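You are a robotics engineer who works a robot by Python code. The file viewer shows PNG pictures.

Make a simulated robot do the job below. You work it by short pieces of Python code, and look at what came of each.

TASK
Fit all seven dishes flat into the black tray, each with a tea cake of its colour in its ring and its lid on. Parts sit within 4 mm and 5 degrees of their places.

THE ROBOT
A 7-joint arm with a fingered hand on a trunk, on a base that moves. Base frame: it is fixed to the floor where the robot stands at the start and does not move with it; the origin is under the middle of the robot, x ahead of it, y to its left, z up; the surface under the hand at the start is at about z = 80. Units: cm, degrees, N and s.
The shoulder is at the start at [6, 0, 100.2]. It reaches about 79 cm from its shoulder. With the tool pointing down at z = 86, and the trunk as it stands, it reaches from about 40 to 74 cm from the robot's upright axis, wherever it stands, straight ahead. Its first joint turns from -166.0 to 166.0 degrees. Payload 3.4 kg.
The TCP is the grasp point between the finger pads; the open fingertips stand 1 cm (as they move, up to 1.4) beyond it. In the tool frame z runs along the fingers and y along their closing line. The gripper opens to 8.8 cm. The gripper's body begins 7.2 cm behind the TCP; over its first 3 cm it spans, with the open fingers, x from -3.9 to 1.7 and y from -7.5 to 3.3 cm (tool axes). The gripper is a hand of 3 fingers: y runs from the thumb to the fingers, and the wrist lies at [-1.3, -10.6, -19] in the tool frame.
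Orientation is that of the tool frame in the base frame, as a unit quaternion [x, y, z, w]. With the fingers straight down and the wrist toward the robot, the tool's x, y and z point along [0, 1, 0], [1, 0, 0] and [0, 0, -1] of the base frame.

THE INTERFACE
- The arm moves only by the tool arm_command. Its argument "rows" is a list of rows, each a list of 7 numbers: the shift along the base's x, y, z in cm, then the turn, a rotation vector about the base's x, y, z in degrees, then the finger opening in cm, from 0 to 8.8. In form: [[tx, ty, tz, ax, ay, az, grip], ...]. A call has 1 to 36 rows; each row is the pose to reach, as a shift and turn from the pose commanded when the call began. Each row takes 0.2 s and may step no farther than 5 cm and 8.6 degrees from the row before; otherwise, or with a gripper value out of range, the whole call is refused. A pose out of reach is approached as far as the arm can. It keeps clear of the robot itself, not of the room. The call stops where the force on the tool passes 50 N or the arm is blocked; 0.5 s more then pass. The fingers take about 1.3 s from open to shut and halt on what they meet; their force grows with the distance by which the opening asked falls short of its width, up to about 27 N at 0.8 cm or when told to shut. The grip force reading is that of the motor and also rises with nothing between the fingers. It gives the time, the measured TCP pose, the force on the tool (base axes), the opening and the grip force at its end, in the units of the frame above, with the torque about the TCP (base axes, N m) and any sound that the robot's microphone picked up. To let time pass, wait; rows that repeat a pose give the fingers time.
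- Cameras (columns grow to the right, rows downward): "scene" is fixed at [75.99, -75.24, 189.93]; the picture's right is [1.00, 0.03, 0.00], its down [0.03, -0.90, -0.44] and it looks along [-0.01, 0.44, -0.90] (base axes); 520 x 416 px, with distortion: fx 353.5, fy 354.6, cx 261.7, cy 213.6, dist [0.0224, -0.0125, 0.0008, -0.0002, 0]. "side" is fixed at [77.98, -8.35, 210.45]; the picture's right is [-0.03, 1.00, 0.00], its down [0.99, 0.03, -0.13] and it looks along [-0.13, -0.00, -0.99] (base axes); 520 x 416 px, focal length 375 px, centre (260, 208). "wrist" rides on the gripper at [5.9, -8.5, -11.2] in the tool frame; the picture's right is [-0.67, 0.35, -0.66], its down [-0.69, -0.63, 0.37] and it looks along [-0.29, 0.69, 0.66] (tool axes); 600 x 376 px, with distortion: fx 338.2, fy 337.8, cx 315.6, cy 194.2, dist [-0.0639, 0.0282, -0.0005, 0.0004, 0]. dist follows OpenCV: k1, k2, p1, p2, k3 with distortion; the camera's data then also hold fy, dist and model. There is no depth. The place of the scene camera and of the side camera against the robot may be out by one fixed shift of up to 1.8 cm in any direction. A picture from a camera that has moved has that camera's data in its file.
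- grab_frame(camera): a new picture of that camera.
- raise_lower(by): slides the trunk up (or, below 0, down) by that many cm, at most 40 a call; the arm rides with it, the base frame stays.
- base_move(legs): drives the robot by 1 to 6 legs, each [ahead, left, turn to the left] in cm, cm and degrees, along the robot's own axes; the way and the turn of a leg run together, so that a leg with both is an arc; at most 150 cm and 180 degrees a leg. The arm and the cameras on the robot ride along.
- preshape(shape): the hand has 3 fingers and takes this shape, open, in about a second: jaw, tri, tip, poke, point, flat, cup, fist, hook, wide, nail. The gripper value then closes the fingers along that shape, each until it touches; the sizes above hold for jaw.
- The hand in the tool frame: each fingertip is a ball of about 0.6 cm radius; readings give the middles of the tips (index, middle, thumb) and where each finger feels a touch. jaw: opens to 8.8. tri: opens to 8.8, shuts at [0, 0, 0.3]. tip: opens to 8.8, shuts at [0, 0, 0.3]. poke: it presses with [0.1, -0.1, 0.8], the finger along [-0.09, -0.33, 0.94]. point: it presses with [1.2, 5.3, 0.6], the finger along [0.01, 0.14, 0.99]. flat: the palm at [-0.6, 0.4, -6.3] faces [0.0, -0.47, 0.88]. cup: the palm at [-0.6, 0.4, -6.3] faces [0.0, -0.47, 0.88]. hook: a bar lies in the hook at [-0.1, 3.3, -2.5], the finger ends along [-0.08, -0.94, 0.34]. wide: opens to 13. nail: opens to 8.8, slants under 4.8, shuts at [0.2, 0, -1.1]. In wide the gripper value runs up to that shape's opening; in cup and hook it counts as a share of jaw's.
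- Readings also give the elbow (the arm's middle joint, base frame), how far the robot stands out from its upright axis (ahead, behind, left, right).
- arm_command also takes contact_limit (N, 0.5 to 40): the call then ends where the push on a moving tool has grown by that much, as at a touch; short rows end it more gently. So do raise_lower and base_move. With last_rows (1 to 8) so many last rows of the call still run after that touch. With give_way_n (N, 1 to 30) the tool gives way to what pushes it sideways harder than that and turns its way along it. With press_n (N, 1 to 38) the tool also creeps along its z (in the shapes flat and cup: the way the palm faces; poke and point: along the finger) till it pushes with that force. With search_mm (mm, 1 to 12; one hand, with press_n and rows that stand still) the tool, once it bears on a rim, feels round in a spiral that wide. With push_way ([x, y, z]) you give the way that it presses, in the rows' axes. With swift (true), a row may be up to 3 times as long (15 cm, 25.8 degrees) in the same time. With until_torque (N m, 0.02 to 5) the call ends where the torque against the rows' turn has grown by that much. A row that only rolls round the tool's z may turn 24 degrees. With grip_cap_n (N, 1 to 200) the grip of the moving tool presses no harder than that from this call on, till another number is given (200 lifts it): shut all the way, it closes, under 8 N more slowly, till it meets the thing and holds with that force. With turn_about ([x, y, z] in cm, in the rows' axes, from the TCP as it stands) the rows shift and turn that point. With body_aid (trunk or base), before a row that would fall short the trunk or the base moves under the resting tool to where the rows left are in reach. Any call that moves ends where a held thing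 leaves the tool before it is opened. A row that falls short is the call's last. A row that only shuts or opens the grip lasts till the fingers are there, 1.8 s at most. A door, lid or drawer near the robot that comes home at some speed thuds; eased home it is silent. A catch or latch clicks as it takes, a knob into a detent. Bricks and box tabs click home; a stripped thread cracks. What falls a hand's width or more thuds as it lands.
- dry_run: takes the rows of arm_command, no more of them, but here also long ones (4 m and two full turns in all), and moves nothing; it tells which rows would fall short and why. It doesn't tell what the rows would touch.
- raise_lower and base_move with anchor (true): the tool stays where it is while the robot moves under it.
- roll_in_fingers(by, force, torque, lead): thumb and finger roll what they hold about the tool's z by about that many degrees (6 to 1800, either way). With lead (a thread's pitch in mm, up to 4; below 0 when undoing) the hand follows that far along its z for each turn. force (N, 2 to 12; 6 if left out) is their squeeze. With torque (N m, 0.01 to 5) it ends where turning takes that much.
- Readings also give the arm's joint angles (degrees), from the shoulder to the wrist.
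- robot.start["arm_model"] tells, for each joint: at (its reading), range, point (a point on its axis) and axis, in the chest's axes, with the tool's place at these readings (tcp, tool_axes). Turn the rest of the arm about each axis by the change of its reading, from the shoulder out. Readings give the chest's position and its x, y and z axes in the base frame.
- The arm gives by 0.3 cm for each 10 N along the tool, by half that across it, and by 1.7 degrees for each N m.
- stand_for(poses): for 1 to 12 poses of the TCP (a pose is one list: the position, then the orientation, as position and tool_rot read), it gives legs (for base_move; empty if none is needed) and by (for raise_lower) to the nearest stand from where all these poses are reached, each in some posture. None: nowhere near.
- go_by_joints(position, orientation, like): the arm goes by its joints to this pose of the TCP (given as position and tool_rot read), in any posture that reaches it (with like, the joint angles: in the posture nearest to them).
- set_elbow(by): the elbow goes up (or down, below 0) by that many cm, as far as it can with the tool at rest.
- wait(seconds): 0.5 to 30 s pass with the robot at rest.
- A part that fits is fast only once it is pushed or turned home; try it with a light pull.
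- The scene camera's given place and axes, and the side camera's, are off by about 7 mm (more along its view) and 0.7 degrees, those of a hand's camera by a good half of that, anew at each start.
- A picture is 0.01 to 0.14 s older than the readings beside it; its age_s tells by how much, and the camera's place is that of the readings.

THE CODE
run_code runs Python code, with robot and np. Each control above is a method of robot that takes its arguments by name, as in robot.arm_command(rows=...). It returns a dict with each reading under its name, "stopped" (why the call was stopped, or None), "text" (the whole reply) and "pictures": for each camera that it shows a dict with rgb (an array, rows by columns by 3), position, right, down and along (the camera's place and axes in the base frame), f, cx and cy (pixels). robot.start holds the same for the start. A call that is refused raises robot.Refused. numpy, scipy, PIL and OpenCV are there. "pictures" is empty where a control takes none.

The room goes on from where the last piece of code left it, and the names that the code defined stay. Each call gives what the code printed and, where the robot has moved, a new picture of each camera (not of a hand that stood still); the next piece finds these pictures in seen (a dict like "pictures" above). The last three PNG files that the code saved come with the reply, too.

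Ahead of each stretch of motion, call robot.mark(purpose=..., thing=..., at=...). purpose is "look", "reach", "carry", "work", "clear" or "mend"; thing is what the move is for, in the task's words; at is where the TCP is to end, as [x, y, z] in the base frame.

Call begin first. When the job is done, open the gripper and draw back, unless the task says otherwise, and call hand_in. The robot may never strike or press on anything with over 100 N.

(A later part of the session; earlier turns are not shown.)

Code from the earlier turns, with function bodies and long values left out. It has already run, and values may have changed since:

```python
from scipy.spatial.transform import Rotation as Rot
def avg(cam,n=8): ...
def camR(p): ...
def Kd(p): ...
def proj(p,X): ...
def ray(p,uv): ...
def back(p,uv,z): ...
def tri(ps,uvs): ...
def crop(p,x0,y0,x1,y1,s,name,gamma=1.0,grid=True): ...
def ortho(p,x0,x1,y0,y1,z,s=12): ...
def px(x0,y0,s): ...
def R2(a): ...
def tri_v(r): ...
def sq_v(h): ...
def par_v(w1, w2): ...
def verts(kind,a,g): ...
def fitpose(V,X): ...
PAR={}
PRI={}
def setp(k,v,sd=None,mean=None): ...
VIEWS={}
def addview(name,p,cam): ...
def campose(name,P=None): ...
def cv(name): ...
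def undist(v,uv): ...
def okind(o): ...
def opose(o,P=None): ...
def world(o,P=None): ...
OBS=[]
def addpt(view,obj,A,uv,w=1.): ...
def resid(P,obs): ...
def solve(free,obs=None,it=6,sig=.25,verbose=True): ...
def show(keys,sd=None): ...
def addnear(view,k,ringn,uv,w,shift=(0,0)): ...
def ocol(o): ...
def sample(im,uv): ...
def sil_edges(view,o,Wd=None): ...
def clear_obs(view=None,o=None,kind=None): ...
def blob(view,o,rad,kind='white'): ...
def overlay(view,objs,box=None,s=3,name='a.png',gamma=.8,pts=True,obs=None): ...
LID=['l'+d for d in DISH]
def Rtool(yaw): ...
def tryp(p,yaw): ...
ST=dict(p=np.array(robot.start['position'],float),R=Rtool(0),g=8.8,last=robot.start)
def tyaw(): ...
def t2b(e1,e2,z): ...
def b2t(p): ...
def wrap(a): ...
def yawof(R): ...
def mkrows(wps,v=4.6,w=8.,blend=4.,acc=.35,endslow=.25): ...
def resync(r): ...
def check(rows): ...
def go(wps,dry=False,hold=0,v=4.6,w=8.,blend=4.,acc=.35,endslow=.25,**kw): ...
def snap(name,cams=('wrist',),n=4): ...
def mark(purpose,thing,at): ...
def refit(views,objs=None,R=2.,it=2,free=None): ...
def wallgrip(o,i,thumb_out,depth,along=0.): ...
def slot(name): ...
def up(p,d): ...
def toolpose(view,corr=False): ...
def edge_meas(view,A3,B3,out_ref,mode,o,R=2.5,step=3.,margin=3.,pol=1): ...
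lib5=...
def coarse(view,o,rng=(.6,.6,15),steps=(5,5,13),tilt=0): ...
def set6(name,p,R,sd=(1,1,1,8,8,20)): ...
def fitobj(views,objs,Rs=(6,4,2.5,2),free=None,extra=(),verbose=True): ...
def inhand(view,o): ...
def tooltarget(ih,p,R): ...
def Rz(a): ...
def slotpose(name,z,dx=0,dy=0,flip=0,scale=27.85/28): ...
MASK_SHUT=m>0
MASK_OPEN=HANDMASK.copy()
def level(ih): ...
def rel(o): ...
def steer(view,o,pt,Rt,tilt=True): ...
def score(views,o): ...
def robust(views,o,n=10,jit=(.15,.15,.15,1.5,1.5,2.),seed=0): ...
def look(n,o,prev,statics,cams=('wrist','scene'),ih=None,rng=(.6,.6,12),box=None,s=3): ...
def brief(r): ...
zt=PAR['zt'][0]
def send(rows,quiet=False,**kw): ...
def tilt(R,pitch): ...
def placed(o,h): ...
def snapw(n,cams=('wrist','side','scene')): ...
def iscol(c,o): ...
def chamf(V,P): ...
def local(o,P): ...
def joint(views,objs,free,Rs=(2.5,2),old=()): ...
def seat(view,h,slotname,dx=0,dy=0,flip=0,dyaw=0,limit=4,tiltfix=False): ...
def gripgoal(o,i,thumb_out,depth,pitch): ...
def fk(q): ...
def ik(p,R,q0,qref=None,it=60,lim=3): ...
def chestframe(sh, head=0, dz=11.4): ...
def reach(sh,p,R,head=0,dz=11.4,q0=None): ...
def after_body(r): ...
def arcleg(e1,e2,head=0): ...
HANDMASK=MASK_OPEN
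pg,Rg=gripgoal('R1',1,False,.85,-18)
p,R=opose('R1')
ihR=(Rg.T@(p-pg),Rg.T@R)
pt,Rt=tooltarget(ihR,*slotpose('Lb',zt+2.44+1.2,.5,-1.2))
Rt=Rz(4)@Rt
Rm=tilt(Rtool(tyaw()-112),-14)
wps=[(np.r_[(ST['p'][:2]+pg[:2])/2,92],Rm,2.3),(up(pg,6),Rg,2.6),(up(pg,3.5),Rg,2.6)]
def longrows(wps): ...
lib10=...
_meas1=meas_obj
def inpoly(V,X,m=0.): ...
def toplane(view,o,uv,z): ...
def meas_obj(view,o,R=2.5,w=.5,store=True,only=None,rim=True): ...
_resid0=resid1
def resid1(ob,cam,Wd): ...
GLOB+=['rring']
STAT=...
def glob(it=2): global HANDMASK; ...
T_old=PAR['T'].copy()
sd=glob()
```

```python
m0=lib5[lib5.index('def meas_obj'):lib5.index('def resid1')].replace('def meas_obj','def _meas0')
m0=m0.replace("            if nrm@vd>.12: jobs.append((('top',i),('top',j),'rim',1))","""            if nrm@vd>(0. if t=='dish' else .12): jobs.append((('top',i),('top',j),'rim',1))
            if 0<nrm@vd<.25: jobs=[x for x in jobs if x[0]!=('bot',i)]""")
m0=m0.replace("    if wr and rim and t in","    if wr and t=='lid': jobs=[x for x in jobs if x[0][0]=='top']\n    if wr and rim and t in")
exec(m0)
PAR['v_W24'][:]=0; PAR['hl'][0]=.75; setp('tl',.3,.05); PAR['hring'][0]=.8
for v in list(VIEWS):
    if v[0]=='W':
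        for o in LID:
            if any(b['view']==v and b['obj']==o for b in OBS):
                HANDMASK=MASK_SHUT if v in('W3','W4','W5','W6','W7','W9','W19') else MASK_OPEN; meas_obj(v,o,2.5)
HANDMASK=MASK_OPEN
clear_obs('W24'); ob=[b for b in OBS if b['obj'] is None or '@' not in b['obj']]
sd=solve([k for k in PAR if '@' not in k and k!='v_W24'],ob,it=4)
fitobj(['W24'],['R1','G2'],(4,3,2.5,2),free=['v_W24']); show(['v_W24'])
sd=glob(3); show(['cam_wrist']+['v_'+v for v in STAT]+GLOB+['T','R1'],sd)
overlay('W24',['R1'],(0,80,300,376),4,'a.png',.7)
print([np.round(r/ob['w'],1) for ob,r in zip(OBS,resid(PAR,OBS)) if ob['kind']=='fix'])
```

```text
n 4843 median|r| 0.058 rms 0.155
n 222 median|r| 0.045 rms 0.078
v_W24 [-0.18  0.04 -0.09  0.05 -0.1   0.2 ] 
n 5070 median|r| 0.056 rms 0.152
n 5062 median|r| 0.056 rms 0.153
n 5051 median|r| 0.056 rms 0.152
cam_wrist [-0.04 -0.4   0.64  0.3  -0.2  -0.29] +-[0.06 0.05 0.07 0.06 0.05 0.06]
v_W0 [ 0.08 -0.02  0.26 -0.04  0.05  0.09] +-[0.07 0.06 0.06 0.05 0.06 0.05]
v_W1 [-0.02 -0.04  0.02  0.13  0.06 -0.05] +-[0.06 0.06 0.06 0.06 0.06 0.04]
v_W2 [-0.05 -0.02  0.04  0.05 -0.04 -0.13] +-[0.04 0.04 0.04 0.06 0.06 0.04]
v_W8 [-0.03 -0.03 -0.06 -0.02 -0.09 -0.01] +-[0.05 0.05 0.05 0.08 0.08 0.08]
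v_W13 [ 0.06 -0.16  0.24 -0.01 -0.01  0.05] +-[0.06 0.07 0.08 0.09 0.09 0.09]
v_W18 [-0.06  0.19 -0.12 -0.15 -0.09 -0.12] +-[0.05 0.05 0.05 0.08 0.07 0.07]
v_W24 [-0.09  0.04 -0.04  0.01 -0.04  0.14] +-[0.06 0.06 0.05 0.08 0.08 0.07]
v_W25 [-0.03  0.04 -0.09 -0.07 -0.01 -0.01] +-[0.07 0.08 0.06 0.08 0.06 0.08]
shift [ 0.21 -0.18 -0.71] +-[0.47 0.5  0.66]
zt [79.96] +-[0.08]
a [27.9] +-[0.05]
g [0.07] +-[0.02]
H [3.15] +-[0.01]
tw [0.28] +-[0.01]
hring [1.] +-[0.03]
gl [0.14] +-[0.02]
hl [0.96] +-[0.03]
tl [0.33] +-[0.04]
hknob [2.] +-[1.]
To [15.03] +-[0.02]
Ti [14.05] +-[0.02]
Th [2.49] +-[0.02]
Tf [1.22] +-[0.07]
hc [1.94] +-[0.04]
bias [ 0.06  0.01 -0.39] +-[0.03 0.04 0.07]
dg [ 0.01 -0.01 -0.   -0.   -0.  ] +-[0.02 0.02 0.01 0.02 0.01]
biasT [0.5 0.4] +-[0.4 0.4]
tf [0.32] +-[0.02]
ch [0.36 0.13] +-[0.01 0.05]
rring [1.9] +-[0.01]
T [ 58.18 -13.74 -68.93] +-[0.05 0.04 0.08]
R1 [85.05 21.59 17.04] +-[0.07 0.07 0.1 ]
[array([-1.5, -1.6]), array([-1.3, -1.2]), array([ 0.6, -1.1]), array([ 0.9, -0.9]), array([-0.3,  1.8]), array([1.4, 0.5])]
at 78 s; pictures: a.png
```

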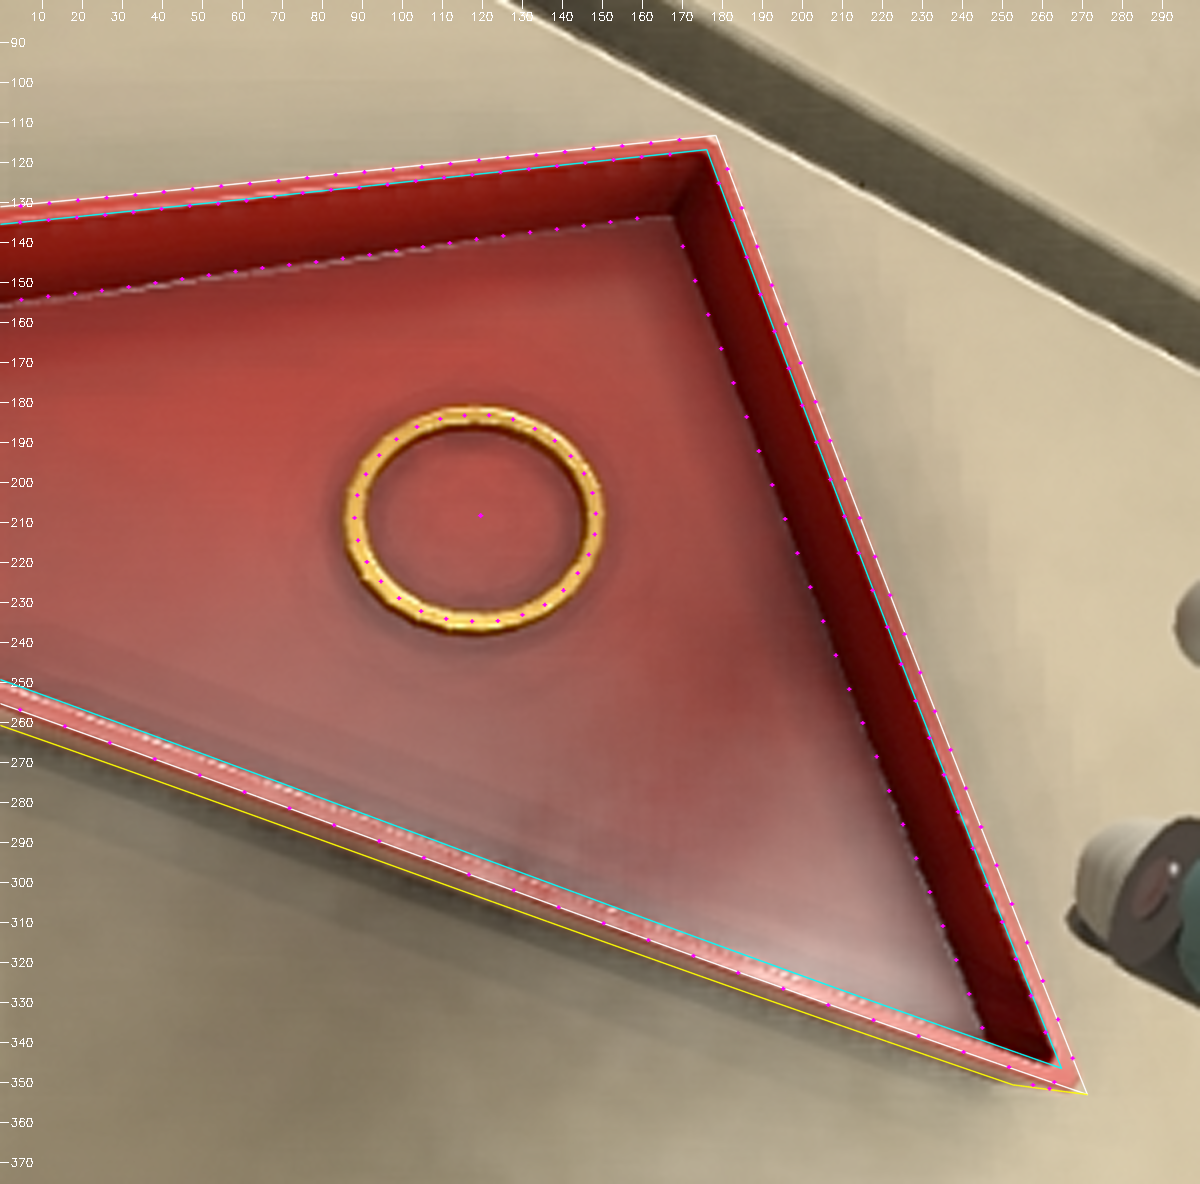

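```python
PRI['zt']=(np.array([80.1]),np.array([.04]))
sd=glob(1); show(['cam_wrist','zt','H','Th','hl','hc','hring','T'],sd)
zt=PAR['zt'][0]; FLOOR=zt+PAR['Tf'][0]; RIM=zt+PAR['Th'][0]
for o,s in [('G1','Si'),('P','P'),('B','M'),('Y','Q')]:
    p,R=slotpose(s,0,flip=180 if o=='Y' else 0); setp(o+'@t',[p[0],p[1],yawof(R@Rtool(0))])
PAR['v_W23'][:]=0
sd=joint(['S23','C23','W23','S24','C24'],['T','B@t','P@t','G1@t','Y@t'],['v_W23','B@t','P@t','G1@t','Y@t'],Rs=(6,4,3,2,2)); show(['v_W23'],sd)
overlay('W23',['T','G1@t','P@t','B@t','Y@t'],(0,0,400,376),4,'b.png',.7)
err=toolpose('W25',True)[0]-ST['p']; print(err)
pg,Rg=gripgoal('R1',1,False,.9,-18); pg=pg-err*.6
r=go([(pg,Rg,2.6)],v=3)
r=send([[0,0,0,0,0,0,0]])
HANDMASK=MASK_SHUT; snapw('26')
set6('R1@h26',*opose('R1')); coarse('W26','R1@h26',(.4,.4,6)); robust(['W26','S26','C26'],'R1@h26',5); print(*rel('R1@h26'),*rel('R1'))
overlay('W26',['R1@h26'],None,3,'a.png',.7)
```

```text
n 5058 median|r| 0.056 rms 0.152
cam_wrist [ 0.03 -0.44  0.57  0.3  -0.2  -0.29] +-[0.04 0.04 0.05 0.06 0.05 0.06]
zt [80.08] +-[0.04]
H [3.15] +-[0.01]
Th [2.49] +-[0.02]
hl [0.96] +-[0.03]
hc [1.94] +-[0.04]
hring [1.] +-[0.03]
T [ 58.17 -13.73 -68.92] +-[0.05 0.04 0.08]
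n 1022 median|r| 0.089 rms 0.165
n 1032 median|r| 0.089 rms 0.163
B@t tray xy [-10.05   9.97] z 81.3 yaw 135.1 lean(e1,e2) [0. 0.] low z [81.3 81.3 81.3]
P@t tray xy [ 3.63 10.43] z 81.3 yaw 0.0 lean(e1,e2) [0. 0.] low z [81.3 81.3 81.3 81.3]
G1@t tray xy [0.45 4.15] z 81.3 yaw -90.2 lean(e1,e2) [0. 0.] low z [81.3 81.3 81.3]
Y@t tray xy [-6.83  0.13] z 81.3 yaw -134.9 lean(e1,e2) [0. 0.] low z [81.3 81.3 81.3 81.3]
v_W23 [-0.16  0.06  0.06 -0.2  -0.1   0.01] +-[0.04 0.04 0.03 0.07 0.07 0.06]
[ 0.06664269 -0.0180869  -0.08613452]
t 78.7 pos [79.53, 19.8, 82.81] F [0.6, 0.4, -0.2] T [0.01, 0.0, 0.05] w 2.41 gf 0.1 tips [[0.5, 1.8, 0.31], [-0.91, 1.85, 0.29], [-0.08, -1.93, 0.32]] q [28.8, 73.9, 39.1, 56.1, 140.4, -81.4, 10.6] trunk 0.3 err [ 0.03 -0.12  0.17] [-0.3  0.2  0.3]
t 80.4 pos [79.52, 19.82, 82.77] F [-0.01, -0.15, 0.07] T [-0.08, 0.09, 0.0] w 0.02 gf 27.3 tips [[0.5, 0.41, 0.28], [-1.18, 0.29, 0.17], [0.03, -0.68, 0.22]] q [28.7, 74.0, 39.1, 55.9, 140.5, -81.5, 10.5] trunk 0.3 err [ 0.02 -0.1   0.13] [-0.4  0.2  0.3]
    None {'touch': [[0.48, 0.14, 0.32], [-1.39, 0.07, 0.56], [0.06, -0.26, 0.1]]}
R1@h26 scores [123, 113, 113, 113, 90]
tray xy [37.93 22.99] z 80.36 yaw -6.6 lean(e1,e2) [-0.9 -0.1] low z [80.49 80.31 80.22] tray xy [37.77 23.3 ] z 80.08 yaw -4.0 lean(e1,e2) [0. 0.] low z [80.08 80.08 80.08]
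at 80 s; pictures: scene, wrist, side, b.png, a.png
```

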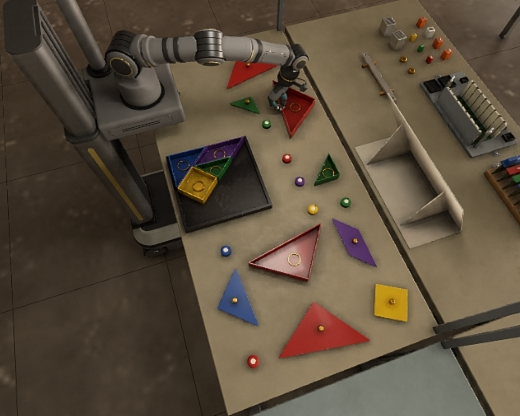

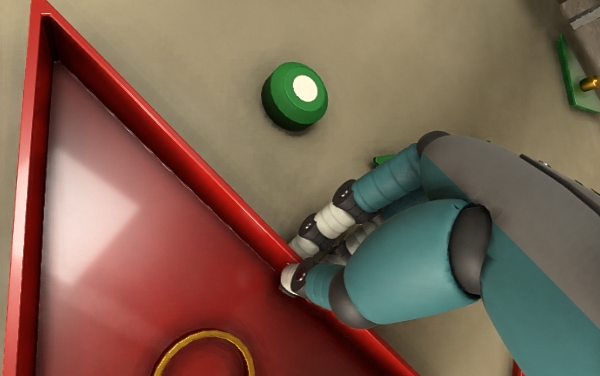

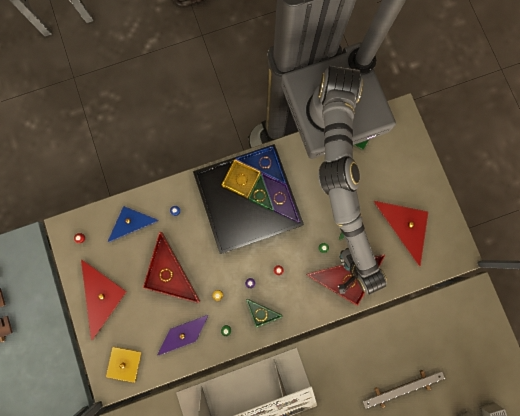

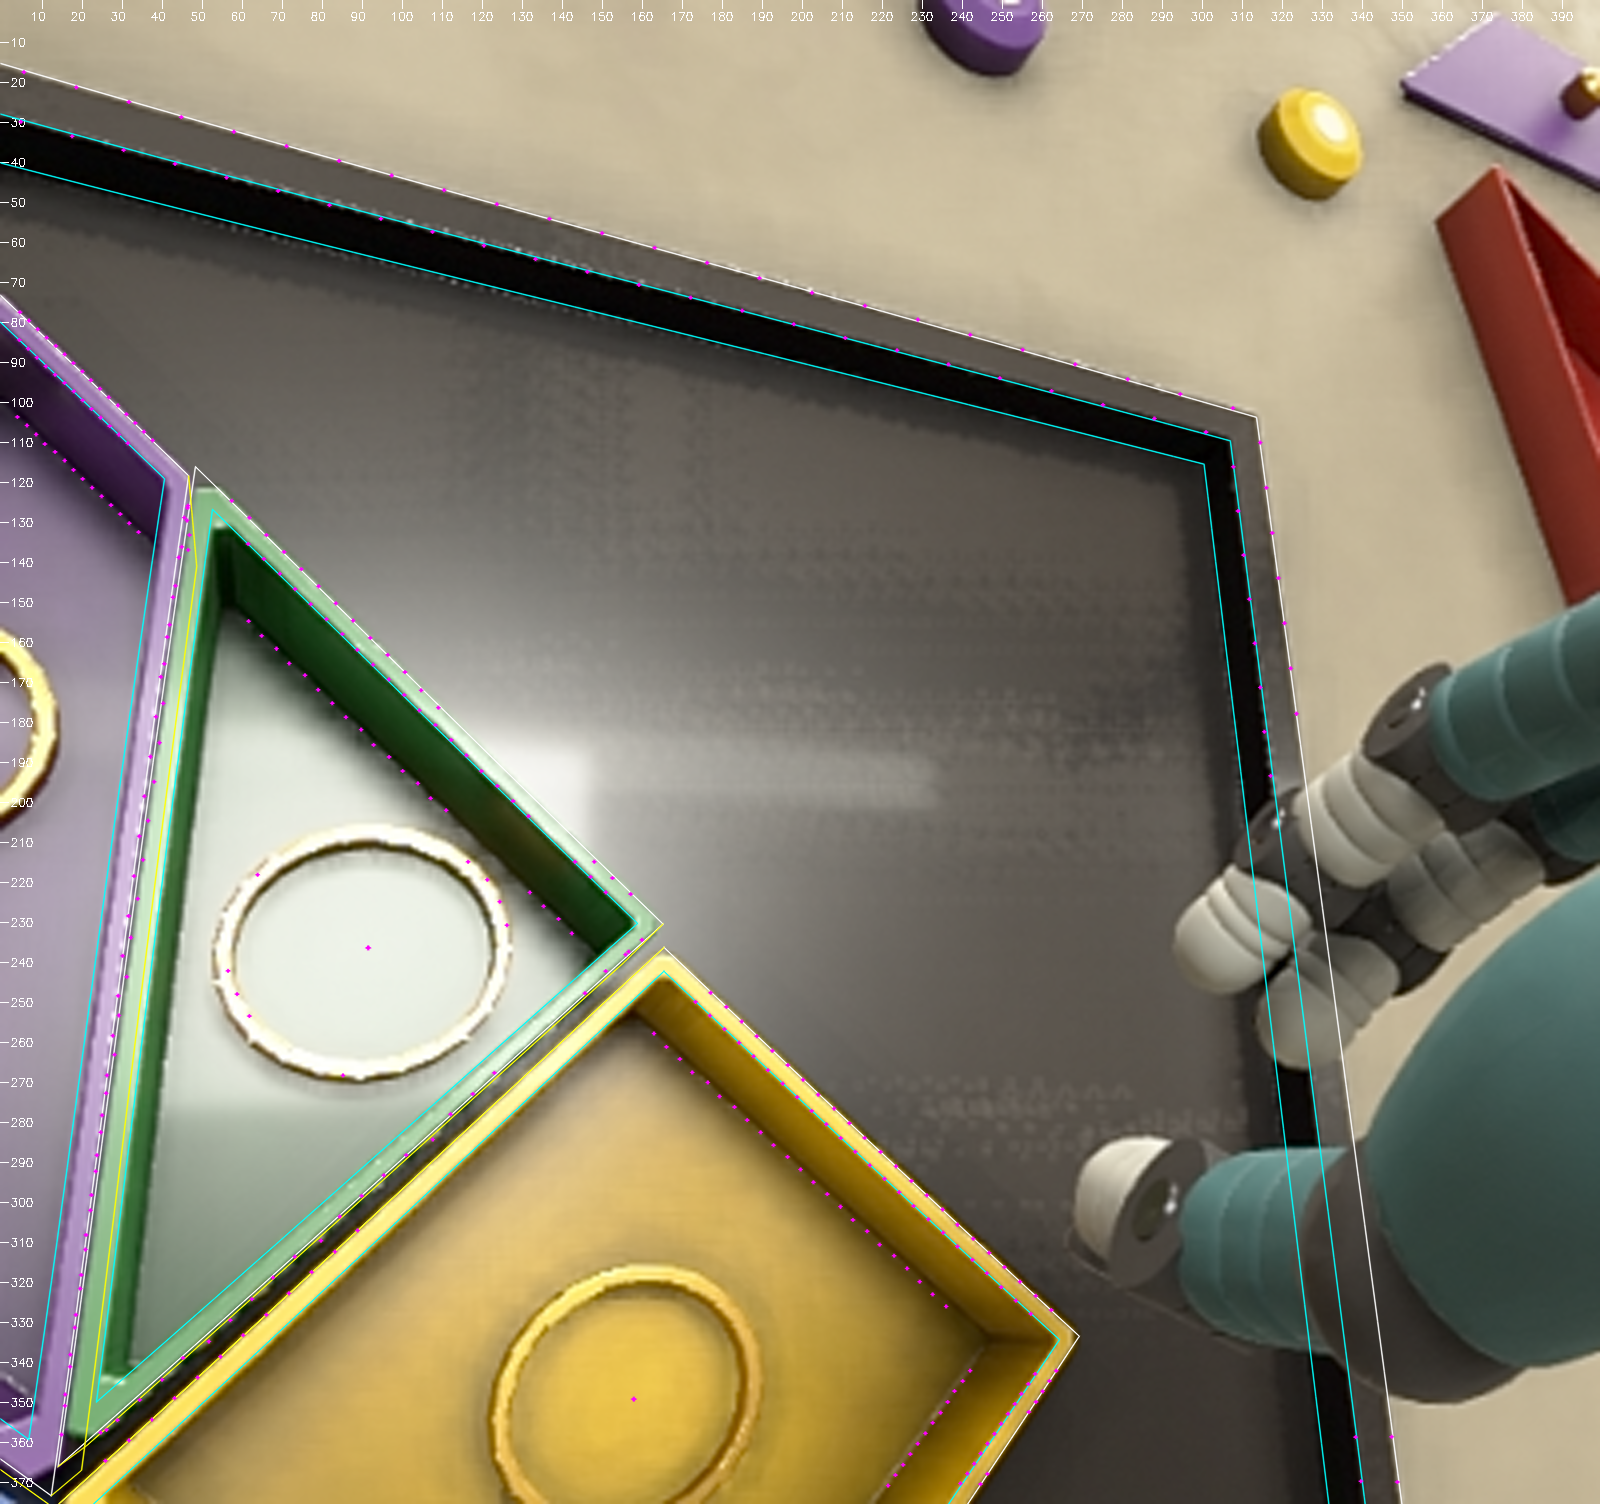

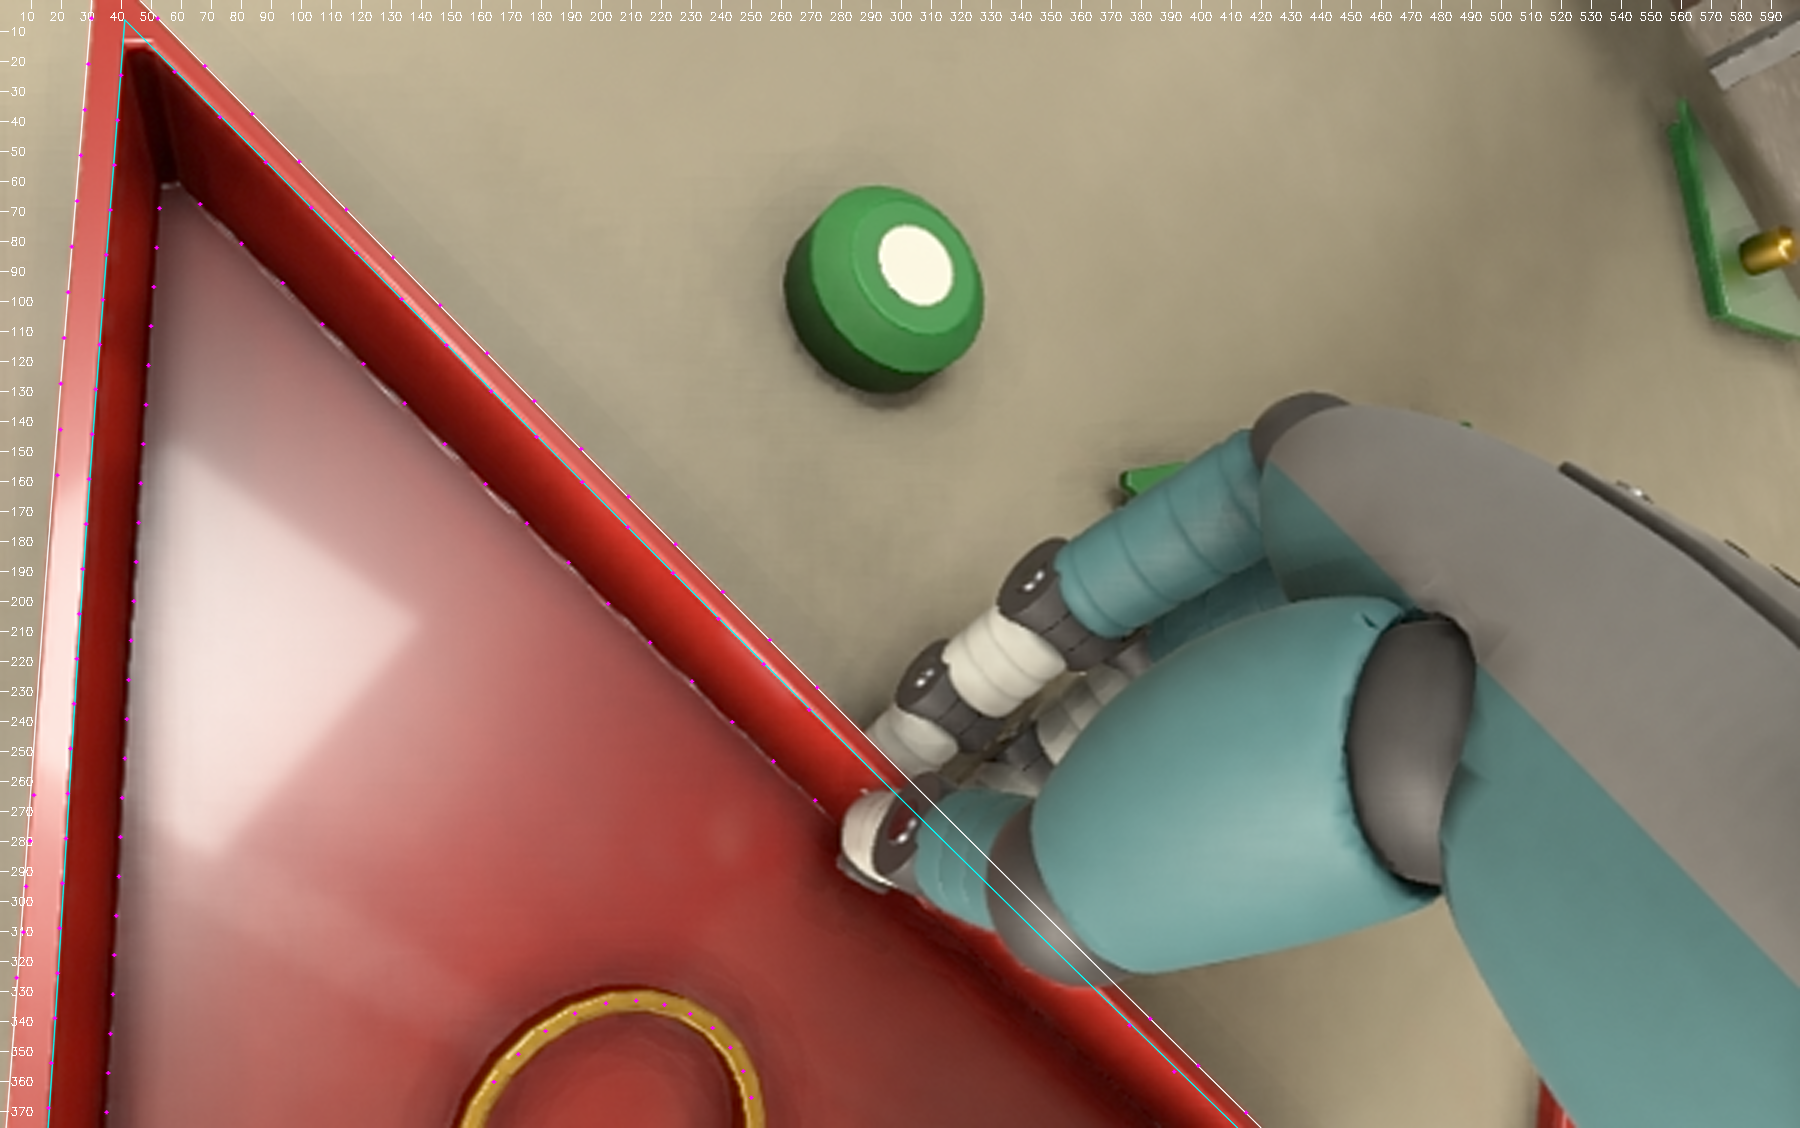

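```python
mark('carry','large red dish',pt)
p0=ST['p'].copy()
r=go([(up(p0,4),ST['R'],0)],v=1.5,hold=3)
look('27','R1','26',[],cams=('wrist','scene','side'),rng=(.4,.4,6))
overlay('C27',['R1@h27'],(240,40,340,150),9,'b.png',.7)
```

```text
t 82.4 pos [79.57, 19.85, 86.72] F [-0.1, -0.35, -1.79] T [-0.03, 0.07, 0.0] w 0.02 gf 26.7 tips [[0.5, 0.41, 0.28], [-1.12, 0.39, 0.2], [0.03, -0.68, 0.22]] q [30.3, 68.7, 40.9, 58.8, 141.8, -84.1, 10.9] trunk 0.3 err [ 0.07 -0.07  0.08] [0.1 0.1 0.2]
    None {'touch': [[0.49, 0.17, 0.41], [-1.29, 0.01, 0.44], [0.01, -0.26, 0.09]]}
R1@h27 scores [138, 138, 127, 127, 101]
tray xy [37.76 22.7 ] z 84.28 yaw -9.3 lean(e1,e2) [-1.1 -0.3] low z [84.43 84.3  84.06]
in hand [ 0.32 -4.74  4.02] yaw 174.5 lean(y,x) [-16.8   0.4]  tcp seen-cmd [ 0.15 -0.29 -0.01]
at 82 s; pictures: scene, wrist, side, a.png, b.png
```

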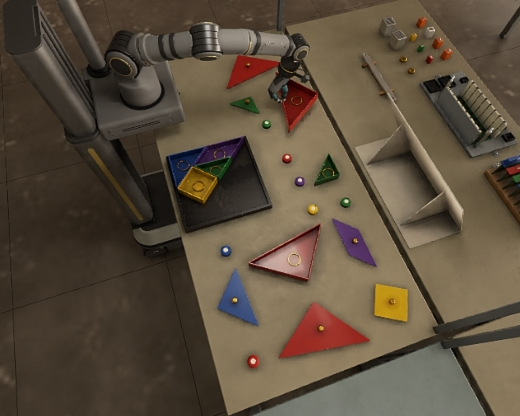

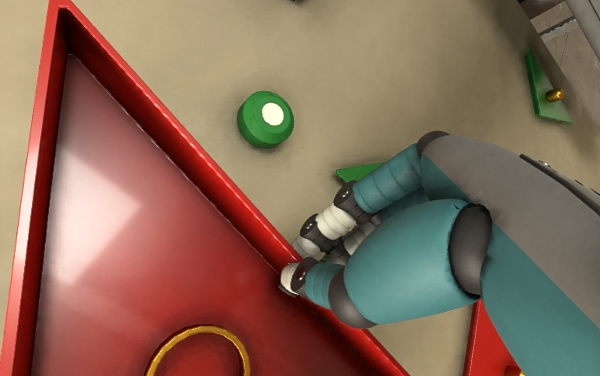

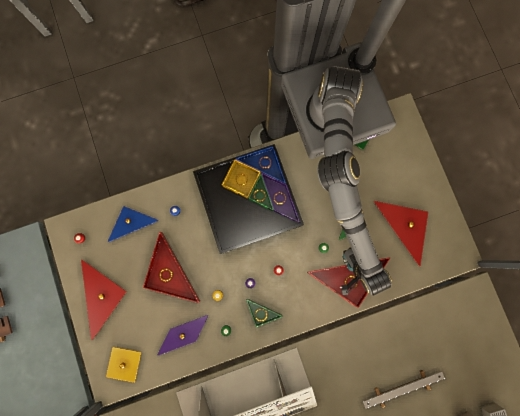

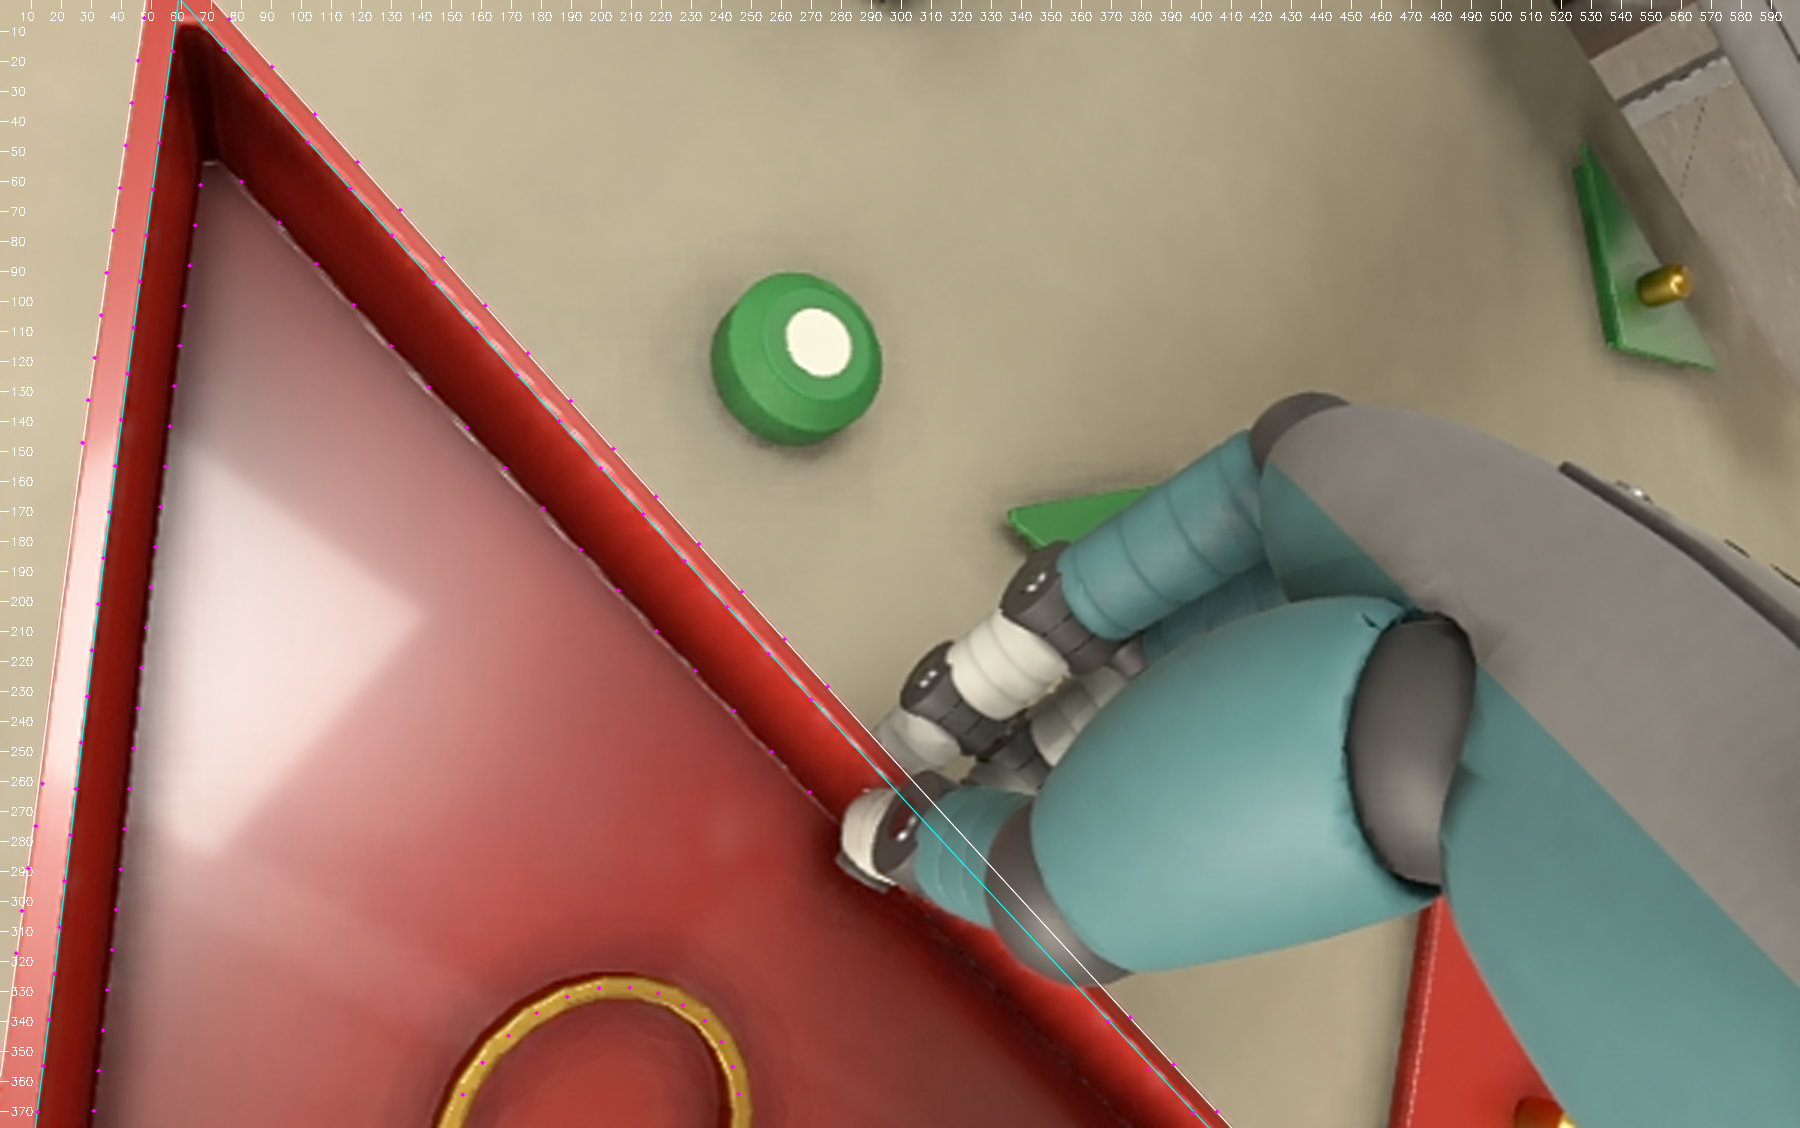

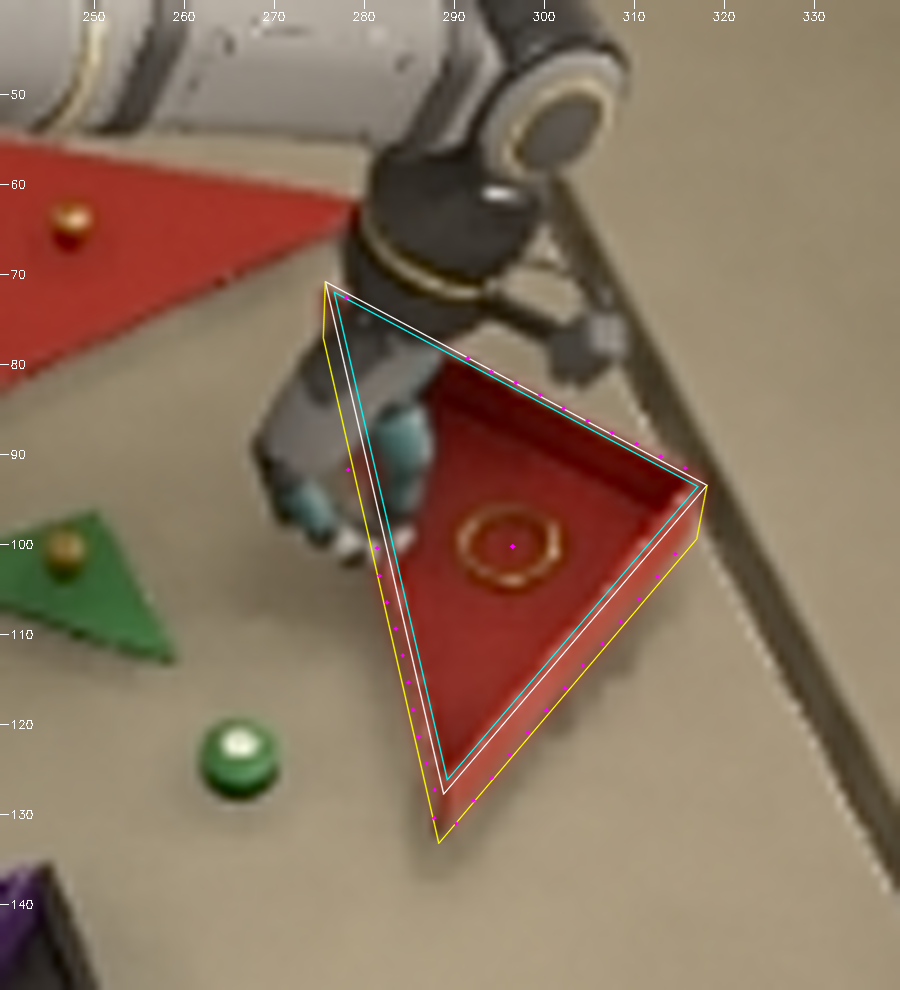

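```python
ih27=inhand('W27','R1@h27')
pt,Rt=tooltarget(ih27,*slotpose('Lb',RIM+.9,.5,-.9)); print(pt,wrap(yawof(Rt)-tyaw()))
p0=ST['p'].copy(); zc=90.5
r=go([(np.r_[p0[:2],zc],ST['R'],0),(np.r_[pt[:2],zc],Rt,0),(pt,Rt,0)],v=3,w=6,blend=3,acc=.2,endslow=.15,hold=2)
look('28','R1','27',['T'],cams=('wrist','scene','side'),rng=(.5,.5,5))
overlay('W28',['R1@h28','T','Y@t','G1@t'],None,3,'a.png',.7)
overlay('C28',['R1@h28','T','Y@t','G1@t'],(160,130,290,250),9,'b.png',.7)
overlay('S28',['R1@h28','T','Y@t','G1@t'],(180,135,310,265),9,'c.png',.7)
```

```text
[ 64.13914286 -27.26098822  85.91466912] -84.42039309009243
t 88.4 pos [64.31, -27.27, 85.95] F [0.17, -0.13, -1.78] T [-0.03, -0.06, 0.03] w 0.02 gf 27.3 tips [[0.42, 0.3, 0.21], [-0.8, 0.35, 0.31], [-0.08, -0.64, 0.15]] q [102.6, 58.5, 44.4, 86.3, 113.9, -40.9, -125.7] trunk 0.3 err [ 0.17 -0.01  0.04] [ 0.  -0.2 -0.2]
    None {'touch': [[0.55, 0.07, 0.3], [-0.93, 0.12, 0.38], [-0.11, -0.36, 0.15]]}
n 26 median|r| 0.043 rms 0.252
v_W28 [-0.08 -0.01 -0.07  0.    0.02 -0.02] 
R1@h28 scores [110, 110, 110, 107, 106]
tray xy [-0.52 -9.  ] z 83.76 yaw 100.4 lean(e1,e2) [-0.9 -7.2] low z [84.73 82.55 83.6 ]
in hand [-0.82 -4.95  3.78] yaw -174.6 lean(y,x) [-10.   -0.8]  tcp seen-cmd [0.07 0.04 0.01]
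at 88 s; pictures: scene, wrist, side, a.png, b.png, c.png
```

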